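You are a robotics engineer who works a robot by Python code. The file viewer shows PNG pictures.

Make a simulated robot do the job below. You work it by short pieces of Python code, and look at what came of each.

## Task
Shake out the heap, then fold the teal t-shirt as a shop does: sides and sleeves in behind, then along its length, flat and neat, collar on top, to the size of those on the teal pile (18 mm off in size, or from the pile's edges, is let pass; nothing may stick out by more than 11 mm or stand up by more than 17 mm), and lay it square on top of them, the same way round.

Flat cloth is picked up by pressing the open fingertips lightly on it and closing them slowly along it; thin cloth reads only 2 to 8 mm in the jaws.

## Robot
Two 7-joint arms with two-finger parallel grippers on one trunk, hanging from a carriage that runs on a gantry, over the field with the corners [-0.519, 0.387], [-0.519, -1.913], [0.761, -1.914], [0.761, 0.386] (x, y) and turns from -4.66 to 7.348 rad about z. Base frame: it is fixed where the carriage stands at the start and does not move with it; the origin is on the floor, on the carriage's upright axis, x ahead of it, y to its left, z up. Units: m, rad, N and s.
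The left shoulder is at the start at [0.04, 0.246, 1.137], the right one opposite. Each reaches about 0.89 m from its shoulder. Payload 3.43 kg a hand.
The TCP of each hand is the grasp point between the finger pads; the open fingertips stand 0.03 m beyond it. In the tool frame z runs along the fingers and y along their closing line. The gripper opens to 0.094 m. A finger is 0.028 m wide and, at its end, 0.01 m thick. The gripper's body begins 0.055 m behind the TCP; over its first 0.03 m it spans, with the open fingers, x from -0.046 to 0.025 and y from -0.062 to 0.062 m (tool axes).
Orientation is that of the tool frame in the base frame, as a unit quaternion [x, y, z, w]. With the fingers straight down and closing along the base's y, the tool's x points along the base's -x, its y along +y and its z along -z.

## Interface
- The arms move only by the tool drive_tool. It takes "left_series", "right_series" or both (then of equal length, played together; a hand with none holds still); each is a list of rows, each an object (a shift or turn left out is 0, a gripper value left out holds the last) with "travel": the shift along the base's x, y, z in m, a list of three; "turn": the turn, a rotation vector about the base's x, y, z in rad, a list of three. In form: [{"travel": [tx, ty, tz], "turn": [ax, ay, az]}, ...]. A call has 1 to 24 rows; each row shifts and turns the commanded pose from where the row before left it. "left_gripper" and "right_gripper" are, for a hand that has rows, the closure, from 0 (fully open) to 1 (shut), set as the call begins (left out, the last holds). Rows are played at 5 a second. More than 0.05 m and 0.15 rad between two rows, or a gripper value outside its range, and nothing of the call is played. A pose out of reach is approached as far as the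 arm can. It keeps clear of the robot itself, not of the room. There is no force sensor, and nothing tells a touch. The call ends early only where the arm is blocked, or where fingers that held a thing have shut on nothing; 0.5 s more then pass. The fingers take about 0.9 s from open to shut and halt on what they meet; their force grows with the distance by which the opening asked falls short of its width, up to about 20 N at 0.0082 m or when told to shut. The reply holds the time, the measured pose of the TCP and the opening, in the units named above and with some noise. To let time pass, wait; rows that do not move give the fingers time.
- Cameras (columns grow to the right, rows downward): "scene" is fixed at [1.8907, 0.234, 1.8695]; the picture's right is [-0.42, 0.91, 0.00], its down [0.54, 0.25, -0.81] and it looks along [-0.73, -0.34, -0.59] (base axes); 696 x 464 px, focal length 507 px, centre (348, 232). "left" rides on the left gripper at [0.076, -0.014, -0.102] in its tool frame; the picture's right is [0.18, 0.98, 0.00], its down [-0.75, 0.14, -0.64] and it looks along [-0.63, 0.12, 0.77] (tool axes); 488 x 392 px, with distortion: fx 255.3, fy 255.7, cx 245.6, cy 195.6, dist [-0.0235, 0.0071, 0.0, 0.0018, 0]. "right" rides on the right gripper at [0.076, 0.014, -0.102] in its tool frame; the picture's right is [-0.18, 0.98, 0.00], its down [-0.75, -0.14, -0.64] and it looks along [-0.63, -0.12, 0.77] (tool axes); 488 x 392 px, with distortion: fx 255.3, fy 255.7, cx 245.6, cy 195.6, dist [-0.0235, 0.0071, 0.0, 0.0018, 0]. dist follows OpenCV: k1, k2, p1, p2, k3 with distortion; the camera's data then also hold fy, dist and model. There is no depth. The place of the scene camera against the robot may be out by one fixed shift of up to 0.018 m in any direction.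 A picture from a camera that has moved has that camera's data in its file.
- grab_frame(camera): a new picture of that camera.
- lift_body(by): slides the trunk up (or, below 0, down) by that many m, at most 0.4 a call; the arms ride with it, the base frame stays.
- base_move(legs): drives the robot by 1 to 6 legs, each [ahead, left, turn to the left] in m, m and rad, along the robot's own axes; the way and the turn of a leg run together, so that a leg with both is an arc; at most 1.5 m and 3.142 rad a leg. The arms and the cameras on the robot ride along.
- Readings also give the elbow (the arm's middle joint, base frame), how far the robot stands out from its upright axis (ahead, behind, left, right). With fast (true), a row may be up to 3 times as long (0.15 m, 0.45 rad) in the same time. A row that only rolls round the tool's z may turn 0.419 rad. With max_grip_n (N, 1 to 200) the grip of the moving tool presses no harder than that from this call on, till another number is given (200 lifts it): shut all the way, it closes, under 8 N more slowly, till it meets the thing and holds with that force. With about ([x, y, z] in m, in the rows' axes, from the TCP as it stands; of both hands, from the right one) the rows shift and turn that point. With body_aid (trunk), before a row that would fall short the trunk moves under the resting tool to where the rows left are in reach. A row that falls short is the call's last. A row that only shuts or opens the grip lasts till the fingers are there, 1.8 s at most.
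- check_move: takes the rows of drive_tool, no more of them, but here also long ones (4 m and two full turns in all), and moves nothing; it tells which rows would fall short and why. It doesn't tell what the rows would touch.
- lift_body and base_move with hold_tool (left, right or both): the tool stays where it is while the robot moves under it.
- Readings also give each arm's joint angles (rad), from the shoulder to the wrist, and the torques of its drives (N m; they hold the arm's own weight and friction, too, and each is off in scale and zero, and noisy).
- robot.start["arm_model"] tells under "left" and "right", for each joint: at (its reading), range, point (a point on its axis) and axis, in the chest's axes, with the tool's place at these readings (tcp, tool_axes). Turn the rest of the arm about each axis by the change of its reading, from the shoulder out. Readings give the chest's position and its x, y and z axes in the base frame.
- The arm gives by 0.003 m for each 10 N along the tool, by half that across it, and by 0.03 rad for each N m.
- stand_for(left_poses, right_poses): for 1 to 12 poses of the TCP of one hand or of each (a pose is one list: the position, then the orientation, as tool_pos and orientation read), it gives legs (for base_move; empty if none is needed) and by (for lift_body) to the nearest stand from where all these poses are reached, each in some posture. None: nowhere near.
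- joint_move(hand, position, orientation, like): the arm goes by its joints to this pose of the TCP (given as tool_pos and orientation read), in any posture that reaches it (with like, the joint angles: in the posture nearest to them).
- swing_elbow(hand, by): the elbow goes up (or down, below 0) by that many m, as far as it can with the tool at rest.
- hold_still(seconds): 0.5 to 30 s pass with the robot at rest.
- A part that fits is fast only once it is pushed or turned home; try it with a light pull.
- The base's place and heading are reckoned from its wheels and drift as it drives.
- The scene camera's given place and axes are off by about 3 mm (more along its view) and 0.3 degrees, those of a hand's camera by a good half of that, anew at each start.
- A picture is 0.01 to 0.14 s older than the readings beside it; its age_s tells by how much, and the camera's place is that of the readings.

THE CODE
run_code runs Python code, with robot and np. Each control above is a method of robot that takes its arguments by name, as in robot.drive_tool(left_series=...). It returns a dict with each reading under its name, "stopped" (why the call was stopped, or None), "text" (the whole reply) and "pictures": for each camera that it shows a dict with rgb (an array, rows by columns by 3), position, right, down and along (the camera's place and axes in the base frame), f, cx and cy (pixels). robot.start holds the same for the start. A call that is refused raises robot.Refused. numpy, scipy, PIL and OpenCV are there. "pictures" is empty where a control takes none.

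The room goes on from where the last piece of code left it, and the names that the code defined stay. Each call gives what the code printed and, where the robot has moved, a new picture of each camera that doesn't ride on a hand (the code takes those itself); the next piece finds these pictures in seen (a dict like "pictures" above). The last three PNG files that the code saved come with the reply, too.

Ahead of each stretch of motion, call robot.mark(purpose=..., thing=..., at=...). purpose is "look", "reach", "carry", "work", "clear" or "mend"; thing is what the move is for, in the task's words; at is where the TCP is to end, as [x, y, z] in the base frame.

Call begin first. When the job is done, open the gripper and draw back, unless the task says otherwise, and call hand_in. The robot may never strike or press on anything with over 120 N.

Request:
begin()

```text
The code runs in /workdir/runs/start0.
time_s: 0.0
left_tool_pos: [0.3005, 0.4422, 1.0372]
left_orientation: [0.0, 1.0, 0.0, 0.0]
left_grip_width: 0.094
left_joint angles: [0.271, 2.229, -0.113, 2.271, -1.272, 0.602, 2.234]
left_joint torques: [5.98, 8.09, 5.13, -3.41, 0.13, -0.06, 0.09]
left_elbow: [0.015, 0.517, 1.3431]
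right_tool_pos: [0.3183, 0.0292, 1.0992]
right_orientation: [-0.002, 1.0, -0.001, -0.001]
right_grip_width: 0.094
right_joint angles: [2.637, 0.131, -1.904, 1.998, -0.885, 0.88, -2.71]
right_joint torques: [11.02, 5.44, 3.55, -6.4, 0.05, 0.01, -0.05]
right_elbow: [0.213, -0.261, 1.43]
trunk travel left (down, up): [-0.45, 0.331]
robot x, y, heading: [-0.0004, 0.0011, -0.0]
stands out: [0.37, 0.09, 0.6, 0.34]
chest position: [-0.0, -0.0, 1.1374]
chest axes: [[1.0, 0.0, 0.0], [0.0, 1.0, 0.0], [0.0, 0.0, 1.0]]
at 0 s; pictures: scene
```

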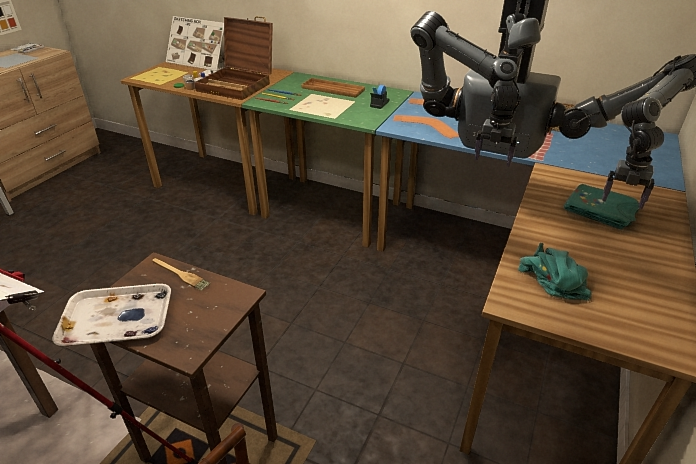

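```python
from PIL import Image
import cv2
print(robot.start.keys())
print({k:v for k,v in robot.start.items() if k not in('pictures',)})
P={}
for c in ['scene','left','right']:
    r=robot.grab_frame(camera=c)
    p=r['pictures'][c]; P[c]=p
    print(c,{k:v for k,v in p.items() if k!='rgb'})
    im=Image.fromarray(p['rgb'])
    if c=='scene': im=im.crop((460,130,696,400)).resize((236*4,270*4),Image.LANCZOS)
    else: im=im.resize((976,784),Image.LANCZOS)
    im.save(c+'.png')
print(r['text'])
```

```text
dict_keys(['stopped', 'text', 'time_s', 'left_tool_pos', 'left_orientation', 'left_grip_width', 'left_joint angles', 'left_joint torques', 'left_elbow', 'right_tool_pos', 'right_orientation', 'right_grip_width', 'right_joint angles', 'right_joint torques', 'right_elbow', 'trunk travel left (down, up)', 'robot x, y, heading', 'stands out', 'chest position', 'chest axes', 'pictures', 'arm_model'])
{'stopped': None, 'text': 'time_s: 0.0\nleft_tool_pos: [0.3005, 0.4422, 1.0372]\nleft_orientation: [0.0, 1.0, 0.0, 0.0]\nleft_grip_width: 0.094\nleft_joint angles: [0.271, 2.229, -0.113, 2.271, -1.272, 0.602, 2.234]\nleft_joint torques: [5.98, 8.09, 5.13, -3.41, 0.13, -0.06, 0.09]\nleft_elbow: [0.015, 0.517, 1.3431]\nright_tool_pos: [0.3183, 0.0292, 1.0992]\nright_orientation: [-0.002, 1.0, -0.001, -0.001]\nright_grip_width: 0.094\nright_joint angles: [2.637, 0.131, -1.904, 1.998, -0.885, 0.88, -2.71]\nright_joint torques: [11.02, 5.44, 3.55, -6.4, 0.05, 0.01, -0.05]\nright_elbow: [0.213, -0.261, 1.43]\ntrunk travel left (down, up): [-0.45, 0.331]\nrobot x, y, heading: [-0.0004, 0.0011, -0.0]\nstands out: [0.37, 0.09, 0.6, 0.34]\nchest position: [-0.0, -0.0, 1.1374]\nchest axes: [[1.0, 0.0, 0.0], [0.0, 1.0, 0.0], [0.0, 0.0, 1.0]]', 'time_s': 0.0, 'left_tool_pos': [0.3005, 0.4422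, 1.0372], 'left_orientation': [0.0, 1.0, 0.0, 0.0], 'left_grip_width': 0.094, 'left_joint angles': [0.271, 2.229, -0.113, 2.271, -1.272, 0.602, 2.234], 'left_joint torques': [5.98, 8.09, 5.13, -3.41, 0.13, -0.06, 0.09], 'left_elbow': [0.015, 0.517, 1.3431], 'right_tool_pos': [0.3183, 0.0292, 1.0992], 'right_orientation': [-0.002, 1.0, -0.001, -0.001], 'right_grip_width': 0.094, 'right_joint angles': [2.637, 0.131, -1.904, 1.998, -0.885, 0.88, -2.71], 'right_joint torques': [11.02, 5.44, 3.55, -6.4, 0.05, 0.01, -0.05], 'right_elbow': [0.213, -0.261, 1.43], 'trunk travel left (down, up)': [-0.45, 0.331], 'robot x, y, heading': [-0.0004, 0.0011, -0.0], 'stands out': [0.37, 0.09, 0.6, 0.34], 'chest position': [-0.0, -0.0, 1.1374], 'chest axes': [[1.0, 0.0, 0.0], [0.0, 1.0, 0.0], [0.0, 0.0, 1.0]], 'arm_model': {'left': {'at': [0.2714, 2.22826, -0.11397, 2.27137, -1.27235, 0.60214, 2.23455], 'range': [[-1.15192, 2.96706], [-0.40143, 2.56563], [-2.56563, 2.56563], [0.03491, 2.51327], [-1.46608, 1.46608], [-2.00713, 2.00713], [-3.00197, 3.00197]], 'point': [[0.04, 0.1732, 0.0], [0.04, 0.2462, 0.0], [0.0234, 0.3266, 0.0599], [0.0152, 0.5165, 0.2051], [0.2733, 0.4074, 0.1542], [0.3005, 0.4423, 0.0898], [0.3005, 0.4423, 0.0348]], 'axis': [[0.0, -1.0, 0.0], [0.9634, 0.0, 0.268], [0.1638, -0.7915, -0.5888], [0.1013, 0.6072, -0.7881], [-0.5074, -0.6499, -0.5659], [-0.7881, 0.6155, -0.0002], [0.0002, 0.0006, 1.0]], 'slides': [False, False, False, False, False, False, False], 'tcp': [0.3005, 0.4422, -0.1002], 'tool_axes': [[-1.0, -0.0008, 0.0002], [-0.0008, 1.0, -0.0006], [-0.0002, -0.0006, -1.0]]}, 'right': {'at': [2.63684, 0.13073, -1.90363, 1.99823, -0.88418, 0.87912, -2.70997], 'range': [[-1.15192, 2.96706], [-0.40143, 2.56563], [-2.56563, 2.56563], [0.03491, 2.51327], [-1.46608, 1.46608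], [-2.00713, 2.00713], [-3.00197, 3.00197]], 'point': [[0.04, -0.1732, 0.0], [0.04, -0.2462, 0.0], [0.0887, -0.2594, 0.0882], [0.2132, -0.261, 0.2925], [0.2641, 0.0041, 0.2018], [0.3186, 0.0294, 0.1518], [0.3185, 0.0294, 0.0968]], 'axis': [[0.0, -1.0, 0.0], [0.8753, 0.0, -0.4835], [0.4794, -0.1303, 0.8679], [-0.8067, 0.3239, 0.4943], [0.5795, 0.2698, 0.769], [-0.4219, 0.9067, -0.0002], [-0.0015, -0.0009, -1.0]], 'slides': [False, False, False, False, False, False, False], 'tcp': [0.3183, 0.0292, -0.0382], 'tool_axes': [[-1.0, -0.0039, 0.0015], [-0.0039, 1.0, -0.0009], [-0.0015, -0.0009, -1.0]]}}}
scene {'position': array([1.8907, 0.234 , 1.8695]), 'right': array([-0.4221,  0.9065,  0.    ]), 'down': array([ 0.5377,  0.2504, -0.8051]), 'along': array([-0.7299, -0.3398, -0.5931]), 'f': 507.2, 'cx': 348.0, 'cy': 232.0, 'age_s': 0.096}
left {'position': array([0.2243, 0.4285, 1.1389]), 'right': array([-1.856e-01,  9.827e-01,  4.000e-04]), 'down': array([0.7539, 0.1421, 0.6415]), 'along': array([ 0.6303,  0.1192, -0.7672]), 'f': 255.3, 'cx': 245.6, 'cy': 195.6, 'fy': 255.7, 'dist': array([-0.0235,  0.0071,  0.    ,  0.0018,  0.    ]), 'model': 'radial', 'age_s': 0.105}
right {'position': array([0.242 , 0.0437, 1.2007]), 'right': array([ 1.798e-01,  9.837e-01, -3.000e-04]), 'down': array([ 0.7555, -0.1379,  0.6405]), 'along': array([ 0.63  , -0.1154, -0.768 ]), 'f': 255.3, 'cx': 245.6, 'cy': 195.6, 'fy': 255.7, 'dist': array([-0.0235,  0.0071,  0.    ,  0.0018,  0.    ]), 'model': 'radial', 'age_s': 0.112}
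taken
at 0 s; pictures: scene.png, left.png, right.png
```

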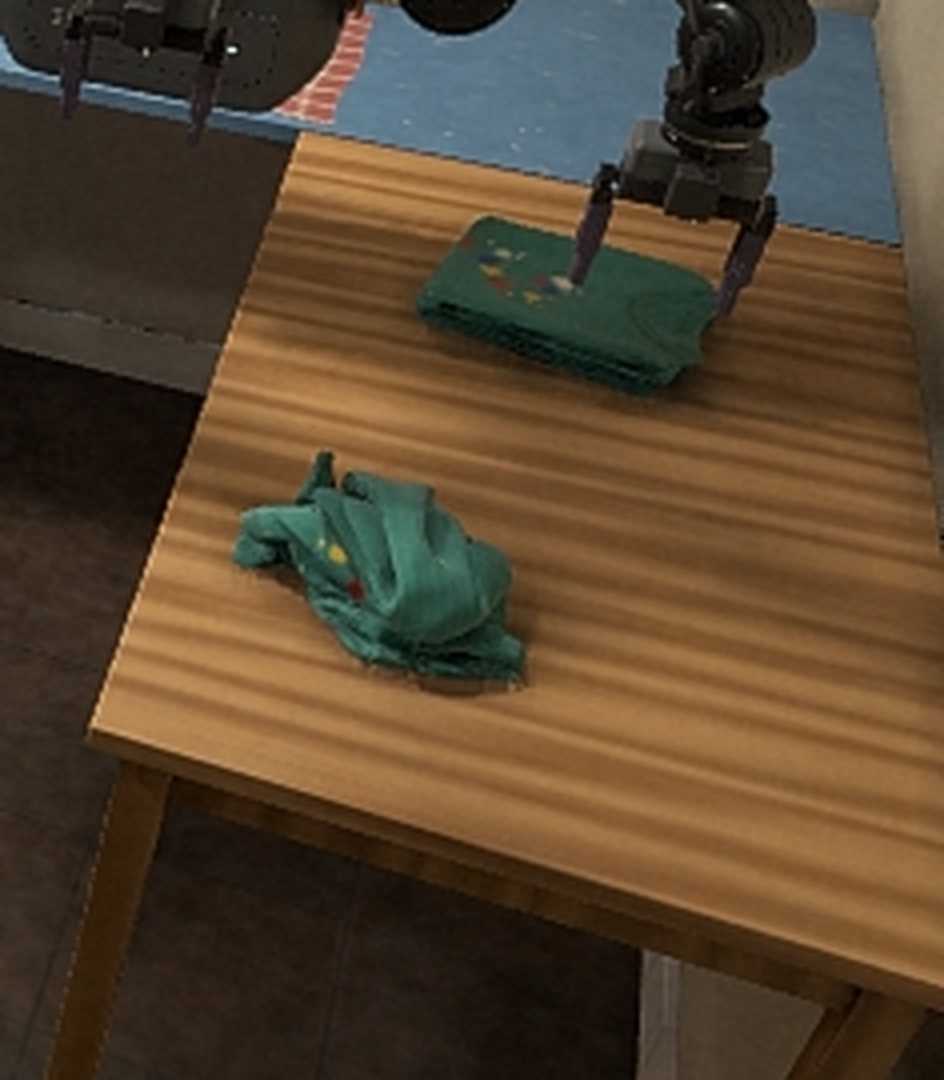

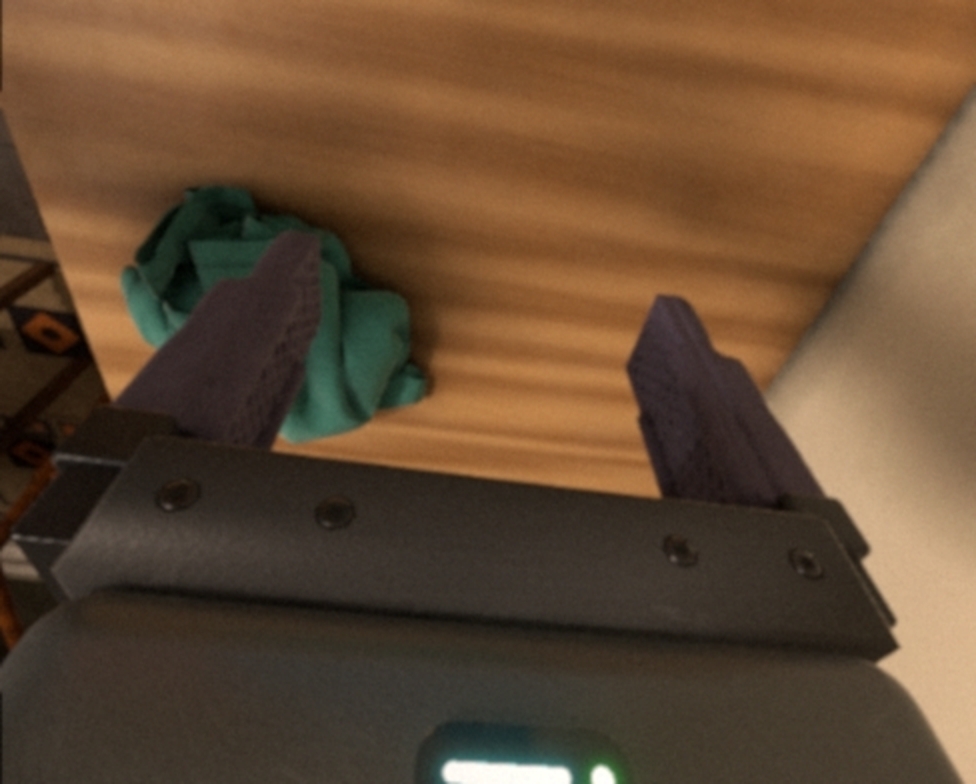

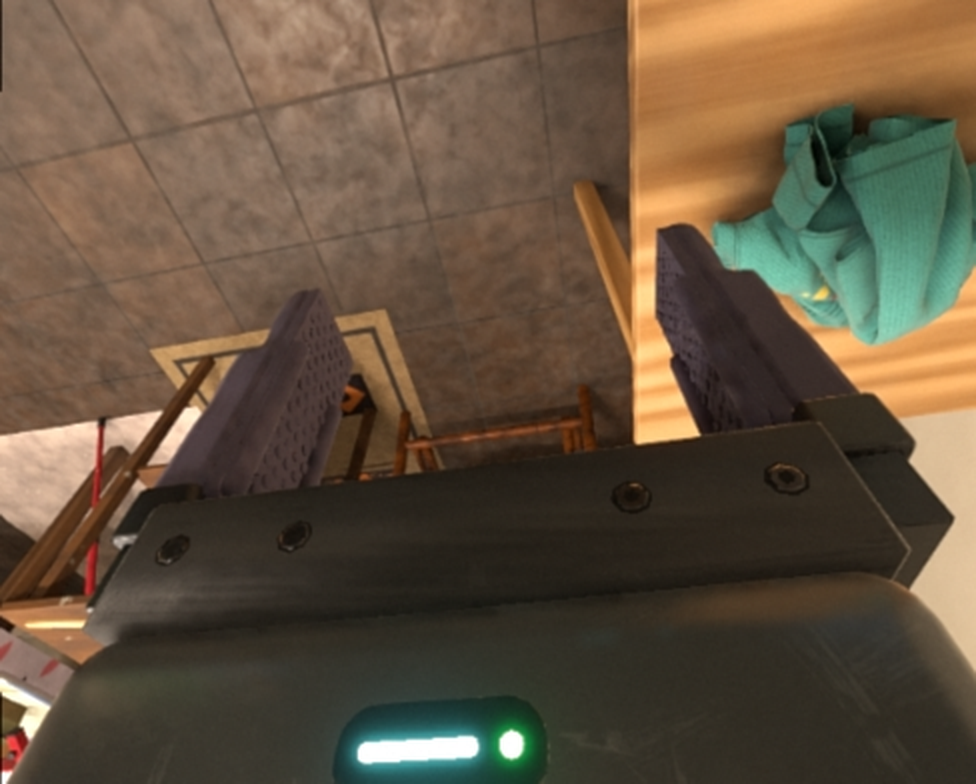

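```python
def ray(p,u,v):
    if 'dist' in p:
        K=np.array([[p['f'],0,p['cx']],[0,p.get('fy',p['f']),p['cy']],[0,0,1]])
        xy=cv2.undistortPoints(np.array([[[u,v]]],float),K,np.array(p['dist'],float))[0,0]
    else: xy=[(u-p['cx'])/p['f'],(v-p['cy'])/p['f']]
    d=p['along']+xy[0]*p['right']+xy[1]*p['down']
    return np.array(p['position']),d/np.linalg.norm(d)
def onz(p,u,v,z):
    o,d=ray(p,u,v); return o+d*(z-o[2])/d[2]
def proj(p,X):
    X=np.atleast_2d(X).astype(float)-p['position']
    z=X@p['along']; x=X@p['right']/z; y=X@p['down']/z
    if 'dist' in p:
        k1,k2,p1,p2,k3=p['dist']; r2=x*x+y*y; f=1+k1*r2+k2*r2*r2+k3*r2**3
        x,y=x*f+2*p1*x*y+p2*(r2+2*x*x), y*f+p1*(r2+2*y*y)+2*p2*x*y
    out=np.stack([p['cx']+p['f']*x,p['cy']+p.get('fy',p['f'])*y],1)
    out[z<=0.01]=-1e4
    return out
def tri(*obs):
    A=np.zeros((3,3));b=np.zeros(3);rs=[]
    for p,u,v in obs:
        o,d=ray(p,u,v);M=np.eye(3)-np.outer(d,d);A+=M;b+=M@o;rs.append((o,M))
    X=np.linalg.solve(A,b)
    return X,[round(float(np.linalg.norm(M@(X-o))),4) for o,M in rs]
np.set_printoptions(precision=4,suppress=True)
S=P['scene'];L=P['left'];R=P['right']
print('yellow',tri((S,460+337/4,130+553/4),(R,822/2,293/2)))
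for z in (0.70,0.72,0.74,0.76,0.78,0.8):
    print(z,'S',onz(S,460+90/4,130+730/4,z)[:2],onz(S,460+302/4,130+132/4,z)[:2],onz(S,460+900/4,130+246/4,z)[:2],'R',onz(R,632/2,5,z)[:2],onz(R,635/2,443/2,z)[:2],onz(R,970/2,408/2,z)[:2],'L',onz(L,5/2,120/2,z)[:2],onz(L,105/2,395/2,z)[:2],onz(L,970/2,95/2,z)[:2],onz(L,770/2,390/2,z)[:2])
```

```text
yellow (array([0.5027, 0.2819, 0.8137]), [0.0012, 0.0012])
0.7 S [0.6634 0.1372] [-0.4288  0.1403] [-0.4387  0.7703] R [0.2862 0.1485] [0.7812 0.1489] [0.7953 0.588 ] L [0.3828 0.0678] [0.6724 0.0632] [0.2285 0.8002] [0.5252 0.8039]
0.72 S [0.6844 0.1389] [-0.3891  0.1419] [-0.3989  0.7612] R [0.2844 0.1443] [0.7597 0.1447] [0.7732 0.5662] L [0.3755 0.0842] [0.6519 0.0799] [0.2283 0.7833] [0.5115 0.7868]
0.74 S [0.7054 0.1405] [-0.3495  0.1435] [-0.359  0.752] R [0.2827 0.1401] [0.7382 0.1405] [0.7511 0.5445] L [0.3683 0.1007] [0.6315 0.0965] [0.2281 0.7663] [0.4978 0.7697]
0.76 S [0.7264 0.1422] [-0.3098  0.1451] [-0.3192  0.7428] R [0.2809 0.1359] [0.7166 0.1363] [0.729  0.5228] L [0.3611 0.1171] [0.6111 0.1132] [0.2279 0.7494] [0.484  0.7526]
0.78 S [0.7474 0.1438] [-0.2701  0.1467] [-0.2794  0.7336] R [0.2791 0.1317] [0.6951 0.1321] [0.7069 0.501 ] L [0.3539 0.1335] [0.5907 0.1298] [0.2277 0.7324] [0.4703 0.7355]
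0.8 S [0.7684 0.1455] [-0.2305  0.1483] [-0.2395  0.7245] R [0.2774 0.1275] [0.6735 0.1279] [0.6848 0.4793] L [0.3467 0.15  ] [0.5703 0.1464] [0.2275 0.7155] [0.4566 0.7184]
at 0 s; pictures: none, as the robot has not moved
```

```python
def ortho(p,z,x0,x1,y0,y1,res=0.001,grid=0.05,name=None,gain=1.0):
    # picture: right=+x, up=+y
    xs=np.arange(x0,x1,res);ys=np.arange(y1,y0,-res)
    X,Y=np.meshgrid(xs,ys)
    uv=proj(p,np.stack([X.ravel(),Y.ravel(),np.full(X.size,z)],1)).astype(np.float32)
    im=cv2.remap(p['rgb'],uv[:,0].reshape(X.shape),uv[:,1].reshape(X.shape),cv2.INTER_CUBIC)
    im=np.clip(im.astype(float)*gain,0,255).astype(np.uint8)
    if grid:
        ov=im.copy()
        for x in np.arange(np.ceil(x0/grid-1e-9)*grid,x1,grid):
            c=int(round((x-x0)/res));cv2.line(ov,(c,0),(c,im.shape[0]),(255,255,255),1)
        for y in np.arange(np.ceil(y0/grid-1e-9)*grid,y1,grid):
            r=int(round((y1-y)/res));cv2.line(ov,(0,r),(im.shape[1],r),(255,255,255),1)
        im=cv2.addWeighted(ov,0.22,im,0.78,0)
        for x in np.arange(np.ceil(x0/grid-1e-9)*grid,x1,grid):
            c=int(round((x-x0)/res));cv2.putText(im,'%.2f'%x,(c-14,12),cv2.FONT_HERSHEY_SIMPLEX,0.38,(255,255,0),1,cv2.LINE_AA)
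        for y in np.arange(np.ceil(y0/grid-1e-9)*grid,y1,grid):
            r=int(round((y1-y)/res));cv2.putText(im,'%.2f'%y,(0,r+4),cv2.FONT_HERSHEY_SIMPLEX,0.38,(255,255,0),1,cv2.LINE_AA)
    if name: Image.fromarray(im).save(name)
    return im
def avg(c,n=6):
    ps=[robot.grab_frame(camera=c)['pictures'][c] for i in range(n)]
    p=dict(ps[-1]);p['rgb']=np.mean([q['rgb'].astype(float) for q in ps],0).round().astype(np.uint8)
    for k in('position','right','down','along'):p[k]=np.mean([q[k] for q in ps],0)
    return p
S=avg('scene');L=avg('left');R=avg('right')
S0,L0,R0=S,L,R
ortho(S,0.76,-0.4,0.8,0.05,0.85,name='a.png',gain=1.3)
a=ortho(L,0.76,0.1,0.8,0.05,0.85);b=ortho(R,0.76,0.1,0.8,0.05,0.85)
Image.fromarray(np.hstack([a,b])).save('b.png')
Image.fromarray(np.clip(S['rgb']*1.6,0,255).astype(np.uint8)).crop((555,170,655,240)).resize((1200,840),Image.BICUBIC).save('c.png')
```

```text
at 0 s; pictures: a.png, b.png, c.png
```

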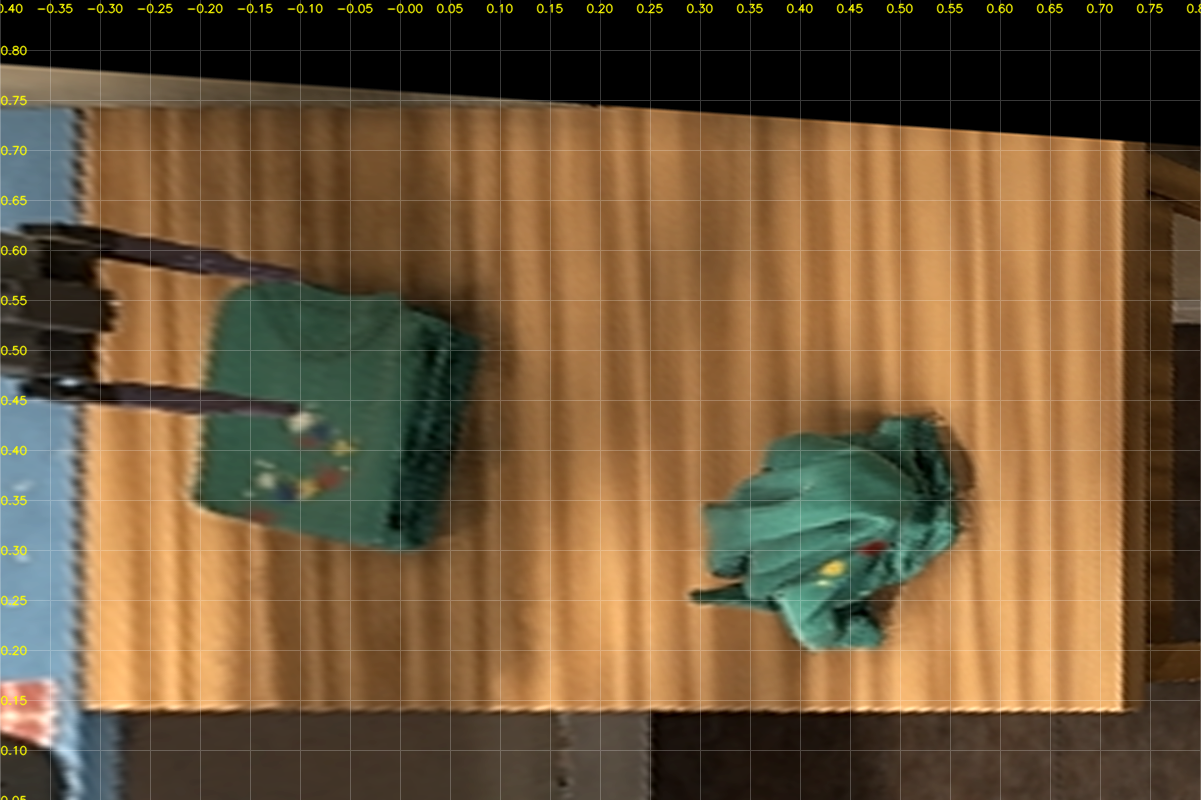

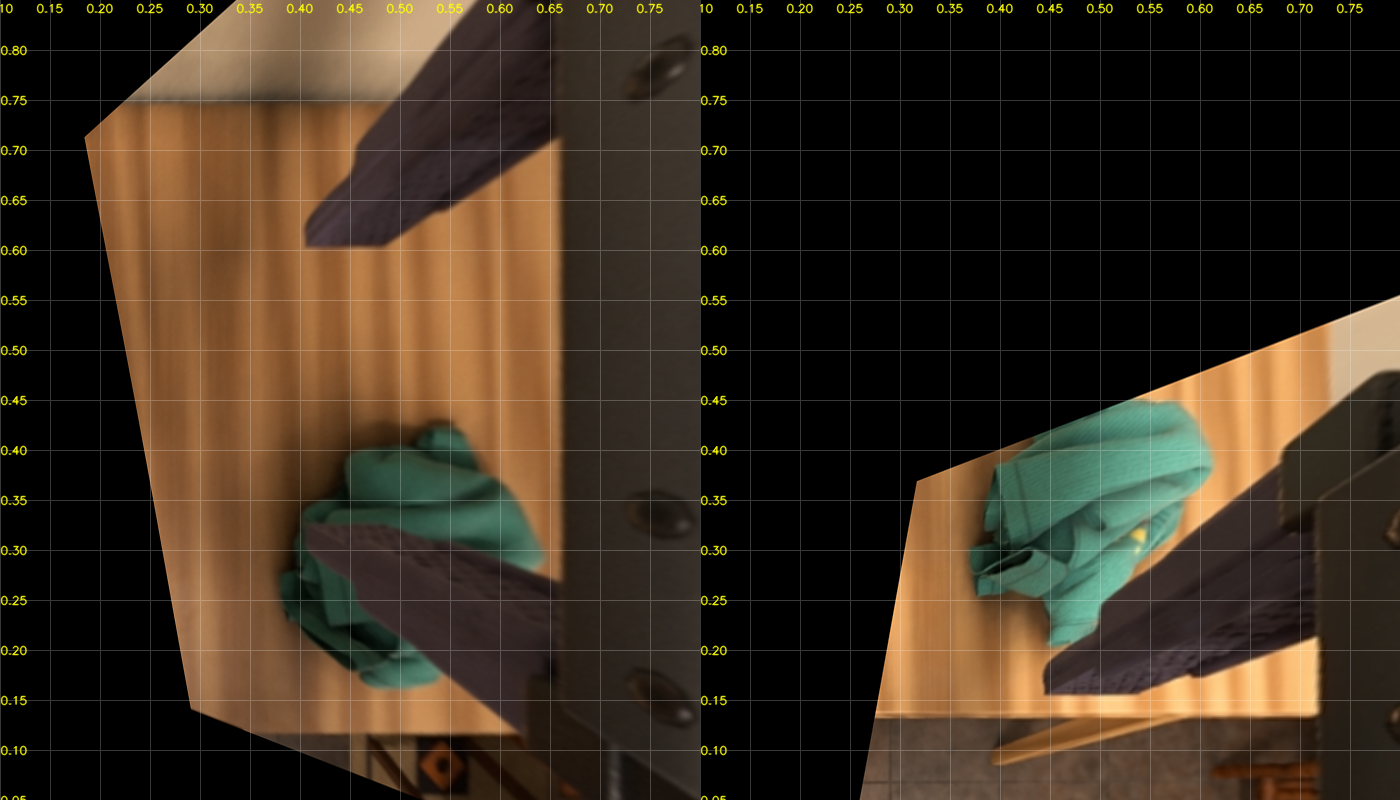

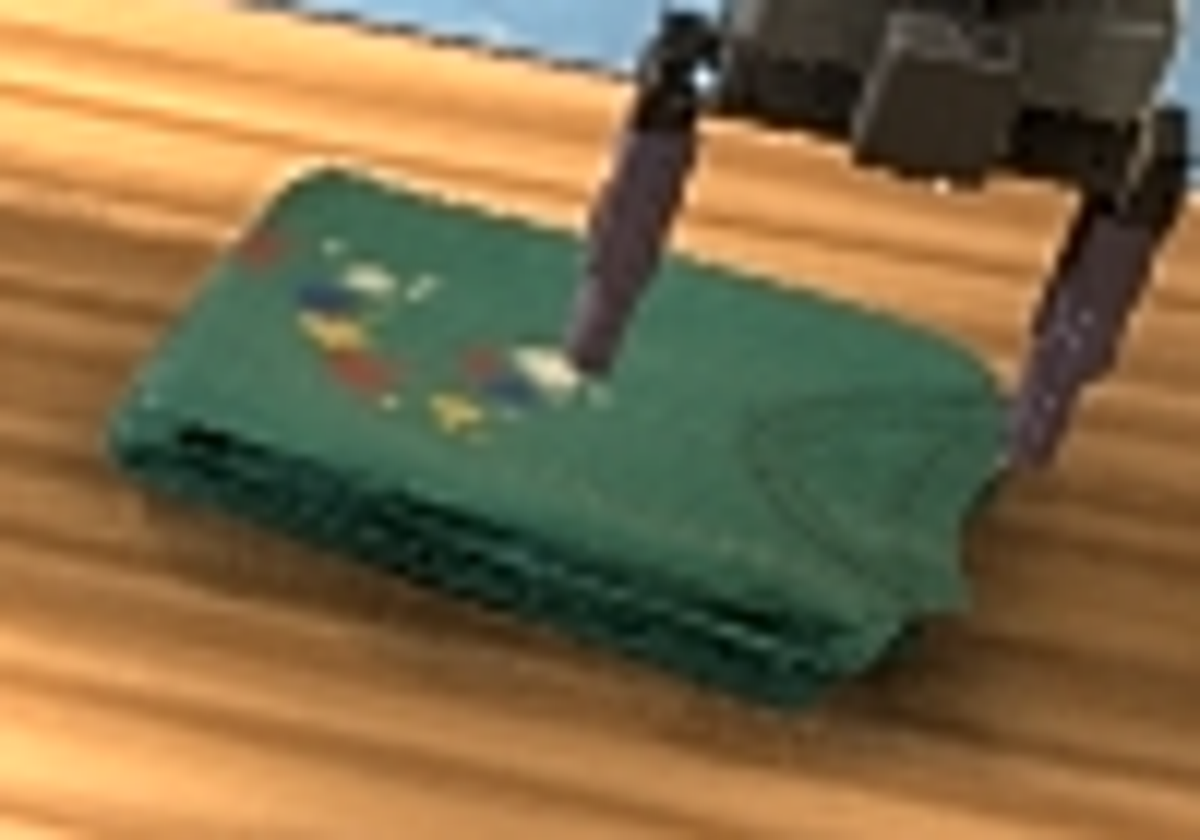

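```python
from scipy.spatial.transform import Rotation as Rot
def crop(p,box,s,name=None,gain=1.0):
    im=Image.fromarray(np.clip(p['rgb'].astype(float)*gain,0,255).astype(np.uint8)).crop(box)
    im=im.resize((int(im.width*s),int(im.height*s)),Image.BICUBIC)
    if name: im.save(name)
    return im
crop(R,(340,35,488,190),6,'a.png')
crop(S,(505,230,605,315),10,'b.png',1.5)
st=robot.start
im=np.array(crop(S,(460,120,670,220),6,None,2.0))
for h in('left','right'):
    p=np.array(st[h+'_tool_pos']);Rm=Rot.from_quat(st[h+'_orientation']).as_matrix()
    for sy in(-1,1):
        X=p+Rm@np.array([0,sy*0.052,0.03]);uv=proj(S,X)[0];print(h,X,uv)
        cv2.circle(im,(int((uv[0]+0.5-460)*6),int((uv[1]+0.5-120)*6)),3,(0,255,0),-1)
Image.fromarray(im).save('c.png')
```

```text
left [0.3005 0.3902 1.0072] [602.6333 193.8747]
left [0.3005 0.4942 1.0072] [638.5084 201.3641]
right [ 0.3184 -0.0229  1.0693] [475.8201 153.2319]
right [0.318  0.0811 1.0691] [507.0929 159.4601]
at 0 s; pictures: a.png, b.png, c.png
```

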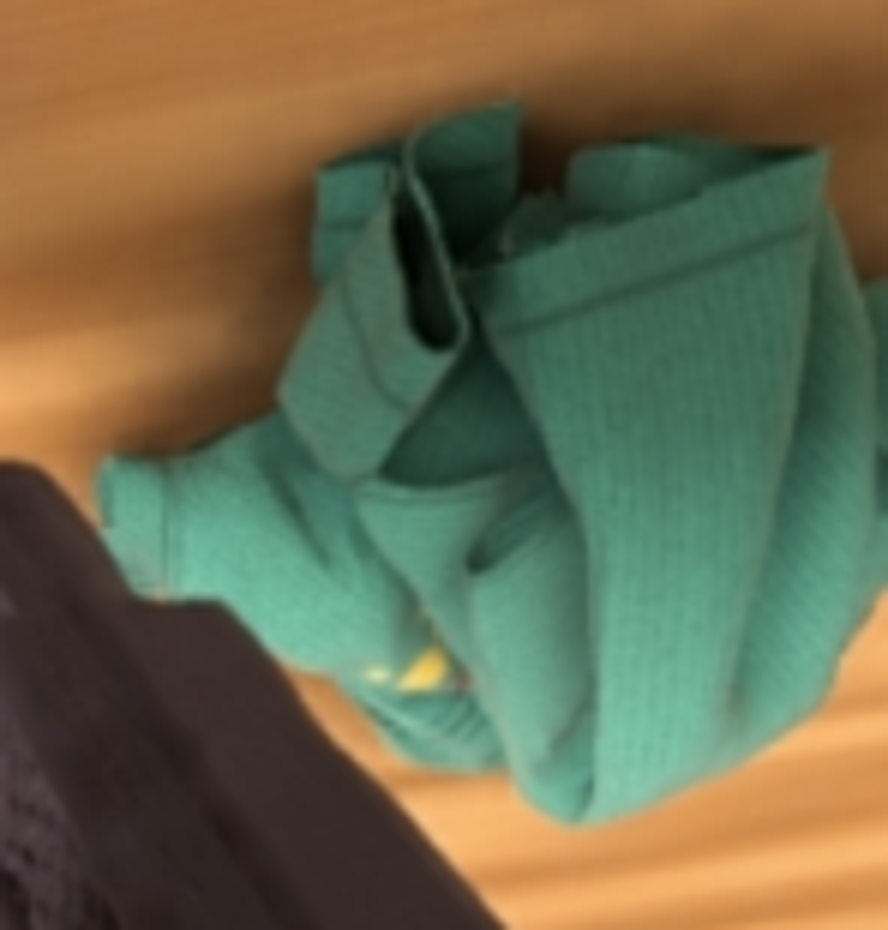

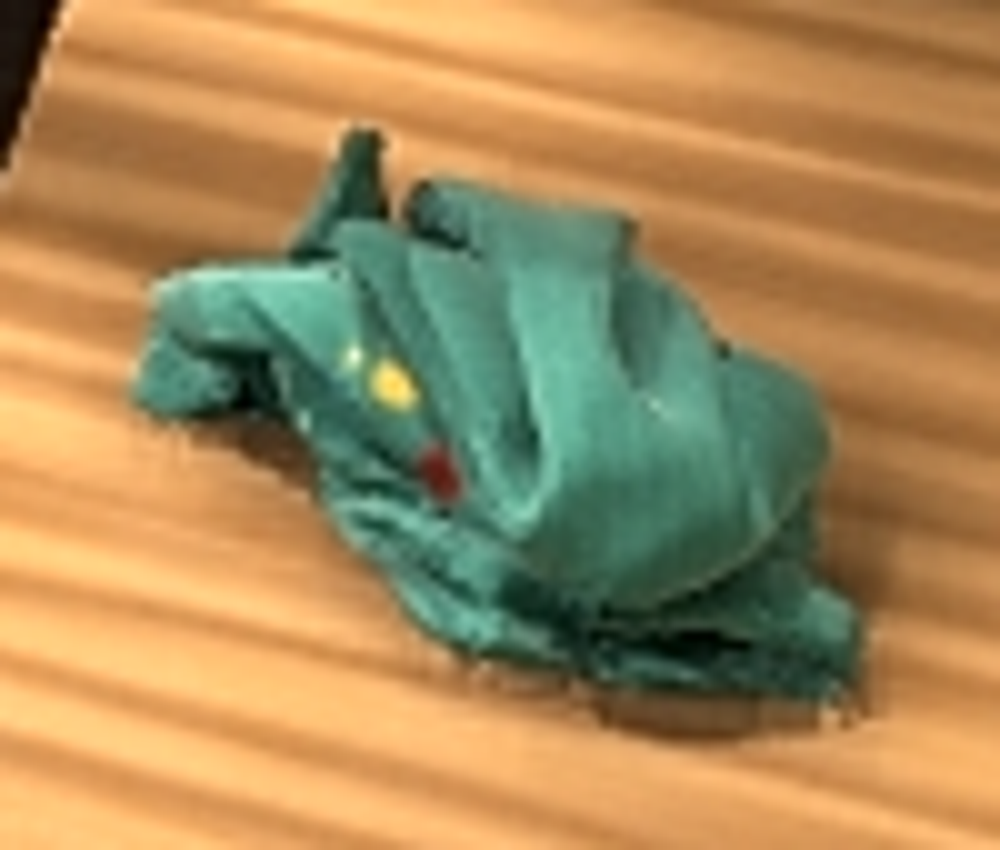

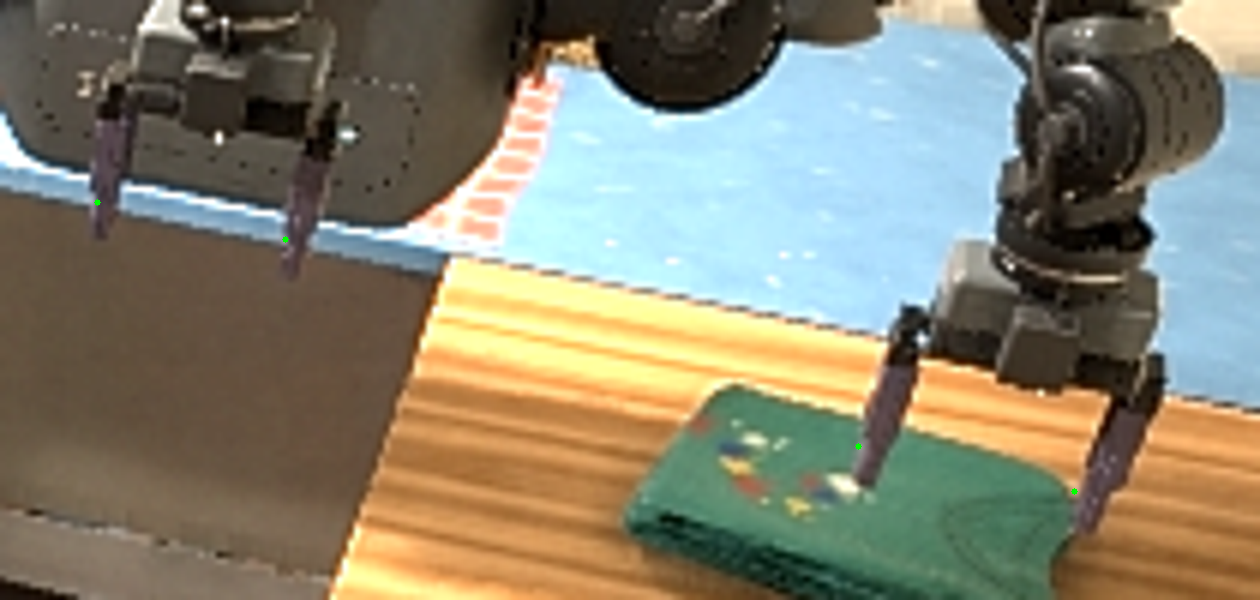

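```python
def fixS(p):
    p=dict(p);p['position']=np.array(p['position'])-0.0185*p['down']-0.003*p['right'];return p
ZT=0.777
last={}
def show(r):
    global last
    last=r
    print('t',r.get('time_s'),'stopped',r.get('stopped'))
    for h in('left','right'):
        print(h,np.array(r[h+'_tool_pos']),np.array(r[h+'_orientation']),'w',r[h+'_grip_width'],'q',np.array(r[h+'_joint angles']),'elb',np.array(r[h+'_elbow']))
    print('base',r['robot x, y, heading'],'chest',r['chest position'])
robot.mark(purpose='reach',thing='the heap (teal t-shirt)',at=[0.37,0.22,1.10])
r=robot.base_move(legs=[[0.2356,-0.3927,np.pi/2]])
show(r);print(r['text'])
S=fixS(avg('scene'));L=avg('left');R=avg('right')
S1,L1,R1=S,L,R
crop(L,(0,0,488,392),2,'a.png');crop(R,(0,0,488,392),2,'b.png')
```

```text
t 4.1 stopped None
left [-0.0399  0.2006  1.0368] [ 0.707 -0.707  0.001 -0.001] w 0.094 q [ 0.272  2.229 -0.115  2.272 -1.272  0.602  2.234] elb [-0.115 -0.085  1.342]
right [0.373  0.2182 1.0992] [ 0.708 -0.706  0.001  0.   ] w 0.094 q [ 2.637  0.131 -1.904  1.998 -0.885  0.88  -2.71 ] elb [0.662 0.113 1.43 ]
base [0.4003, -0.1004, 1.566] chest [0.402, -0.1001, 1.1374]
time_s: 4.1
left_tool_pos: [-0.0399, 0.2006, 1.0368]
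left_orientation: [0.707, -0.707, 0.001, -0.001]
left_grip_width: 0.094
left_joint angles: [0.272, 2.229, -0.115, 2.272, -1.272, 0.602, 2.234]
left_joint torques: [5.53, 7.99, 5.31, -3.73, 0.03, -0.07, 0.12]
left_elbow: [-0.115, -0.085, 1.342]
right_tool_pos: [0.373, 0.2182, 1.0992]
right_orientation: [0.708, -0.706, 0.001, 0.0]
right_grip_width: 0.094
right_joint angles: [2.637, 0.131, -1.904, 1.998, -0.885, 0.88, -2.71]
right_joint torques: [10.85, 5.56, 3.68, -6.2, 0.11, -0.08, -0.02]
right_elbow: [0.662, 0.113, 1.43]
trunk travel left (down, up): [-0.45, 0.331]
robot x, y, heading: [0.4003, -0.1004, 1.566]
stands out: [0.37, 0.09, 0.6, 0.34]
chest position: [0.402, -0.1001, 1.1374]
chest axes: [[0.0006, 1.0, 0.0], [-1.0, 0.0006, -0.0007], [-0.0007, 0.0, 1.0]]
cut short: leg 1
at 4 s; pictures: scene, a.png, b.png
```

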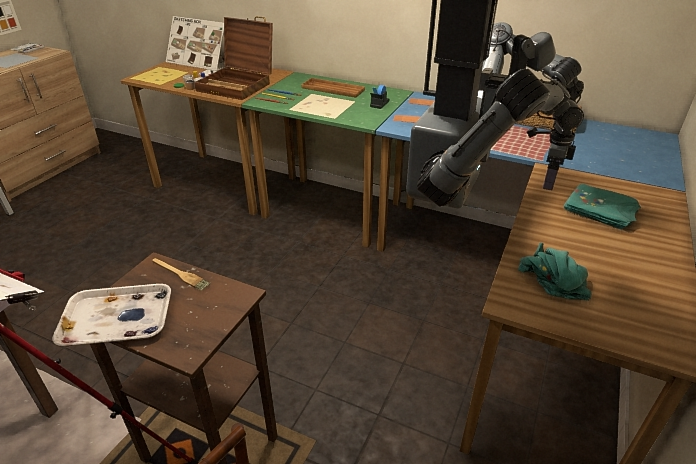

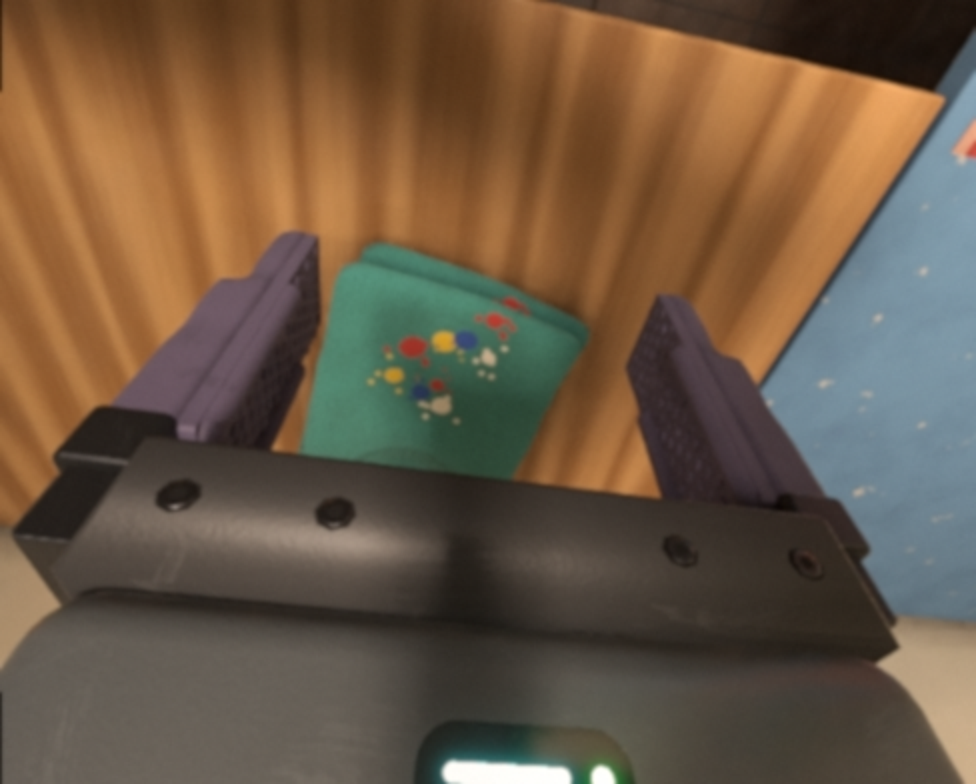

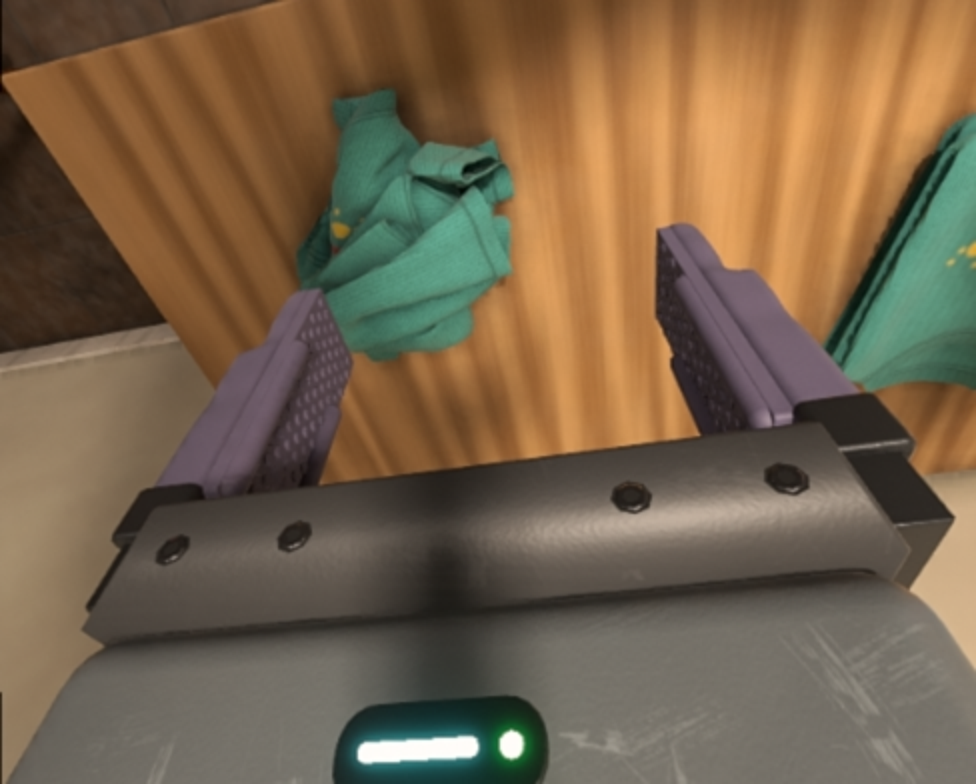

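```python
print('yellow pile',tri((L,394/2,376/2),(S,555+455/12,170+410/12),(R,972/2,250/2)))
print('yellow2',tri((L,444/2,342/2),(S,555+335/12,170+330/12)))
print('red',tri((L,413/2,348/2),(S,555+360/12,170+372/12)))
for z in(0.77,0.777,0.785):
    print(z,onz(R,3/2,75/2,z),onz(L,943/2,97/2,z),onz(S,482.5,312.5,z),onz(S,535.5,163,z),onz(S,685,191.5,z))
a=ortho(L,0.815,-0.2,0.2,0.22,0.62,res=0.0007);b=ortho(S,0.815,-0.2,0.2,0.22,0.62,res=0.0007,gain=1.6)
Image.fromarray(np.hstack([a,b])).save('a.png')
crop(R,(140,35,270,190),7,'b.png')
a=ortho(R,0.82,0.3,0.65,0.15,0.5,res=0.0007);b=ortho(R0,0.82,0.3,0.65,0.15,0.5,res=0.0007);c=ortho(L0,0.82,0.3,0.65,0.15,0.5,res=0.0007,gain=1.4)
Image.fromarray(np.hstack([a,b,c])).save('c.png')
```

```text
yellow pile (array([0.0048, 0.3892, 0.8132]), [0.0022, 0.002, 0.0042])
yellow2 (array([-0.031 ,  0.3517,  0.8135]), [0.0004, 0.0004])
red (array([-0.0079,  0.3614,  0.8135]), [0.0001, 0.0001])
0.77 [0.7238 0.134  0.77  ] [-0.3209  0.1336  0.77  ] [0.7126 0.1344 0.77  ] [-0.3282  0.1373  0.77  ] [-0.3376  0.7377  0.77  ]
0.777 [0.7179 0.1341 0.777 ] [-0.3153  0.1334  0.777 ] [0.7199 0.135  0.777 ] [-0.3143  0.1379  0.777 ] [-0.3237  0.7345  0.777 ]
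0.785 [0.7111 0.1343 0.785 ] [-0.3089  0.1332  0.785 ] [0.7283 0.1356 0.785 ] [-0.2985  0.1385  0.785 ] [-0.3078  0.7308  0.785 ]
at 4 s; pictures: a.png, b.png, c.png
```

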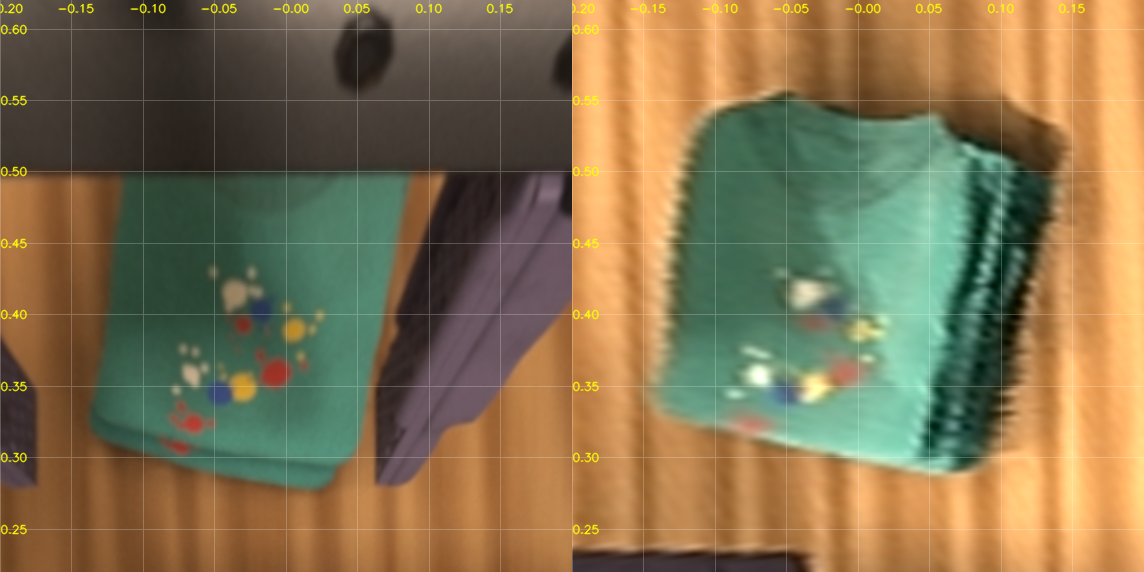

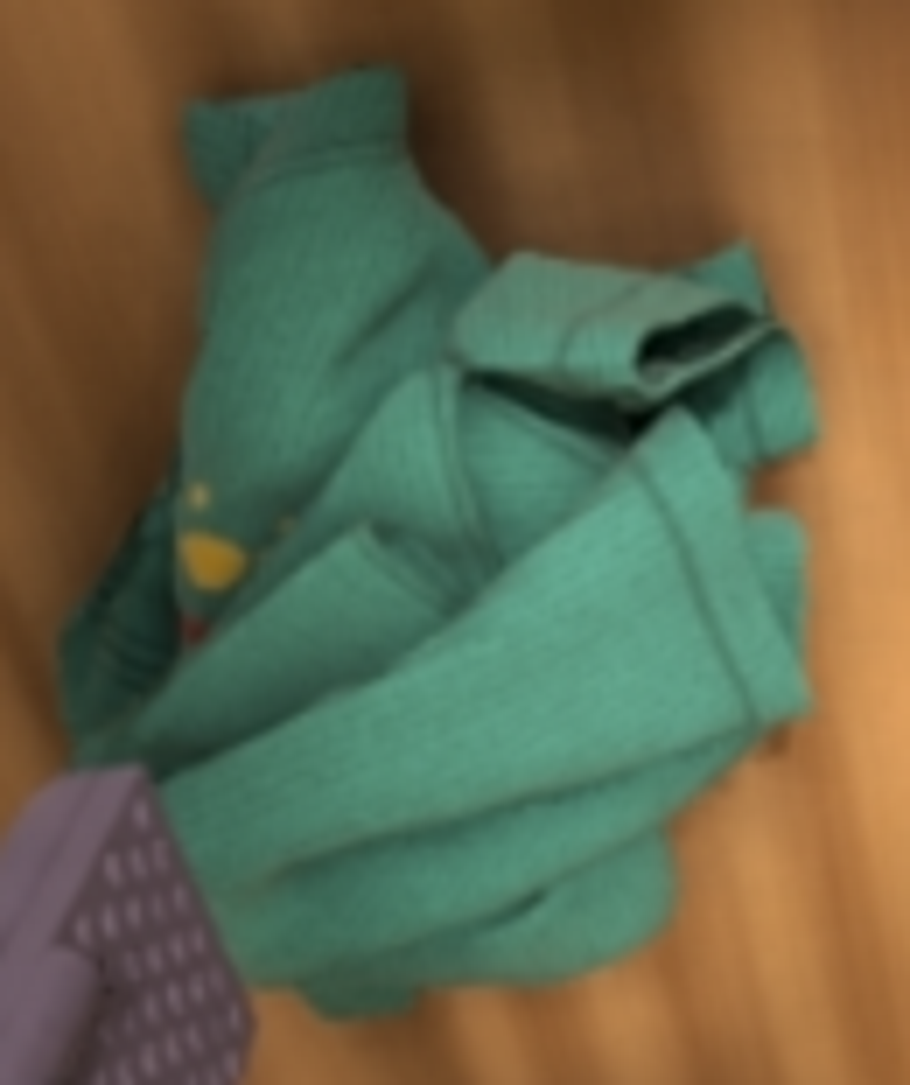

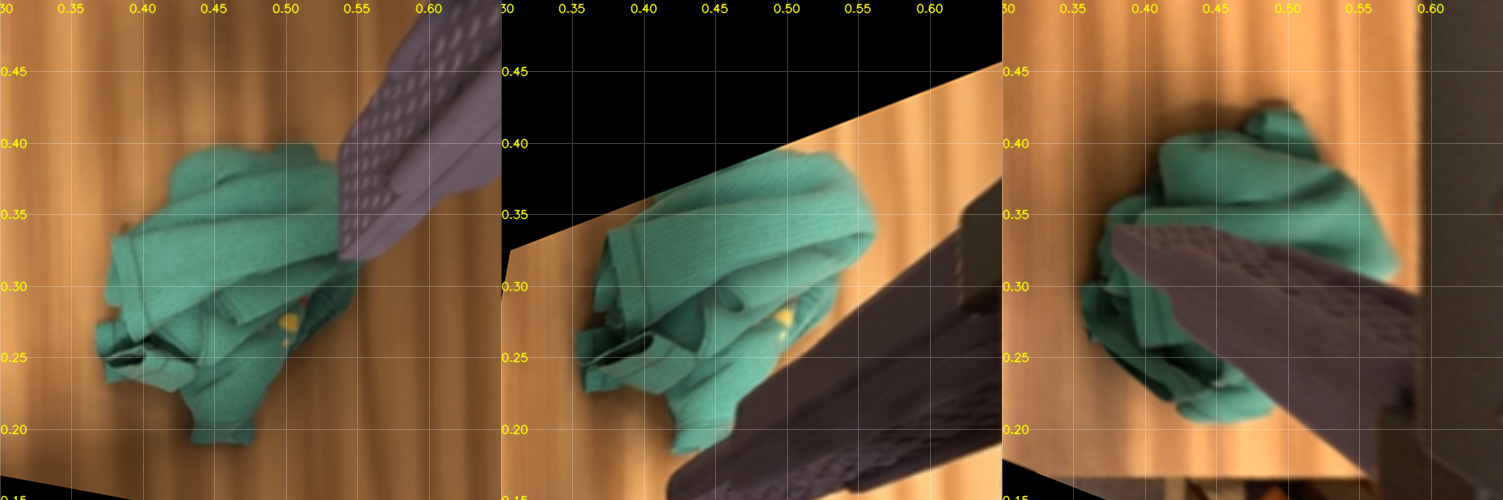

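```python
def c0(u,v):return (R0,340+u/6-0.42,35+v/6-0.42)
def c1(u,v):return (R1,140+u/7-0.43,35+v/7-0.43)
print('hem corner A',tri(c0(828,150),c1(810,712)))
print('hem corner B',tri(c0(465,275),c1(680,405)))
print('stitch A',tri(c0(815,228),c1(755,722)))
print('stitch B',tri(c0(500,335),c1(635,455)))
print('sleeve',tri(c0(455,350),c1(650,395)))
print('sleeve2',tri(c0(410,145),c1(775,320)))
print('collar?',tri(c0(110,458),c1(400,68)))
print('yellow',tri(c0(425,672),c1(212,562)))
print('seam pt',tri(c0(358,485),c1(440,368)))

# ---- arm model
AM=robot.start['arm_model']
def fk(h,q,chest_p,chest_R):
    m=AM[h];T=np.eye(4);pts=[]
    for i in range(7):
        a=np.array(m['axis'][i]);a=a/np.linalg.norm(a);p=np.array(m['point'][i])
        pts.append(chest_p+chest_R@(T[:3,:3]@p+T[:3,3]))
        Ri=Rot.from_rotvec(a*(q[i]-m['at'][i])).as_matrix();Ti=np.eye(4);Ti[:3,:3]=Ri;Ti[:3,3]=p-Ri@p;T=T@Ti
    p=T[:3,:3]@np.array(m['tcp'])+T[:3,3];Rm=T[:3,:3]@np.array(m['tool_axes']).T
    return chest_p+chest_R@p,chest_R@Rm,np.array(pts)
def chest(r=None):
    r=r or last;return np.array(r['chest position']),np.array(r['chest axes']).T
for h in('left','right'):
    p,Rm,pts=fk(h,last[h+'_joint angles'],*chest());print(p,Rot.from_matrix(Rm).as_quat());print(pts)
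```

```text
hem corner A (array([0.3766, 0.3379, 0.818 ]), [0.0026, 0.0026])
hem corner B (array([0.3923, 0.2646, 0.8149]), [0.003, 0.003])
stitch A (array([0.3887, 0.3313, 0.8311]), [0.0024, 0.0024])
stitch B (array([0.4025, 0.2683, 0.8289]), [0.0027, 0.0027])
sleeve (array([0.3963, 0.2508, 0.8447]), [0.0008, 0.0008])
sleeve2 (array([0.37  , 0.2604, 0.7851]), [0.0041, 0.0041])
collar? (array([0.4385, 0.1971, 0.7834]), [0.0025, 0.0025])
yellow (array([0.5009, 0.2771, 0.819 ]), [0.0026, 0.0026])
seam pt (array([0.4386, 0.2457, 0.8226]), [0.0027, 0.0027])
[-0.0401  0.2004  1.0368] [-0.707   0.7072 -0.0004  0.0001]
[[ 0.2288 -0.06    1.1373]
 [ 0.1558 -0.06    1.1372]
 [ 0.0754 -0.0766  1.1971]
 [-0.1145 -0.0848  1.3423]
 [-0.0053  0.1733  1.2912]
 [-0.0402  0.2005  1.2268]
 [-0.0402  0.2005  1.1718]]
[0.3733 0.2183 1.0993] [ 0.7079 -0.7064  0.0014 -0.0001]
[[ 0.5752 -0.0602  1.1375]
 [ 0.6482 -0.0602  1.1376]
 [ 0.6614 -0.0116  1.2258]
 [ 0.663   0.1129  1.4301]
 [ 0.398   0.1641  1.3393]
 [ 0.3729  0.2187  1.2893]
 [ 0.3729  0.2186  1.2343]]
at 4 s; pictures: none, as the robot has not moved
```

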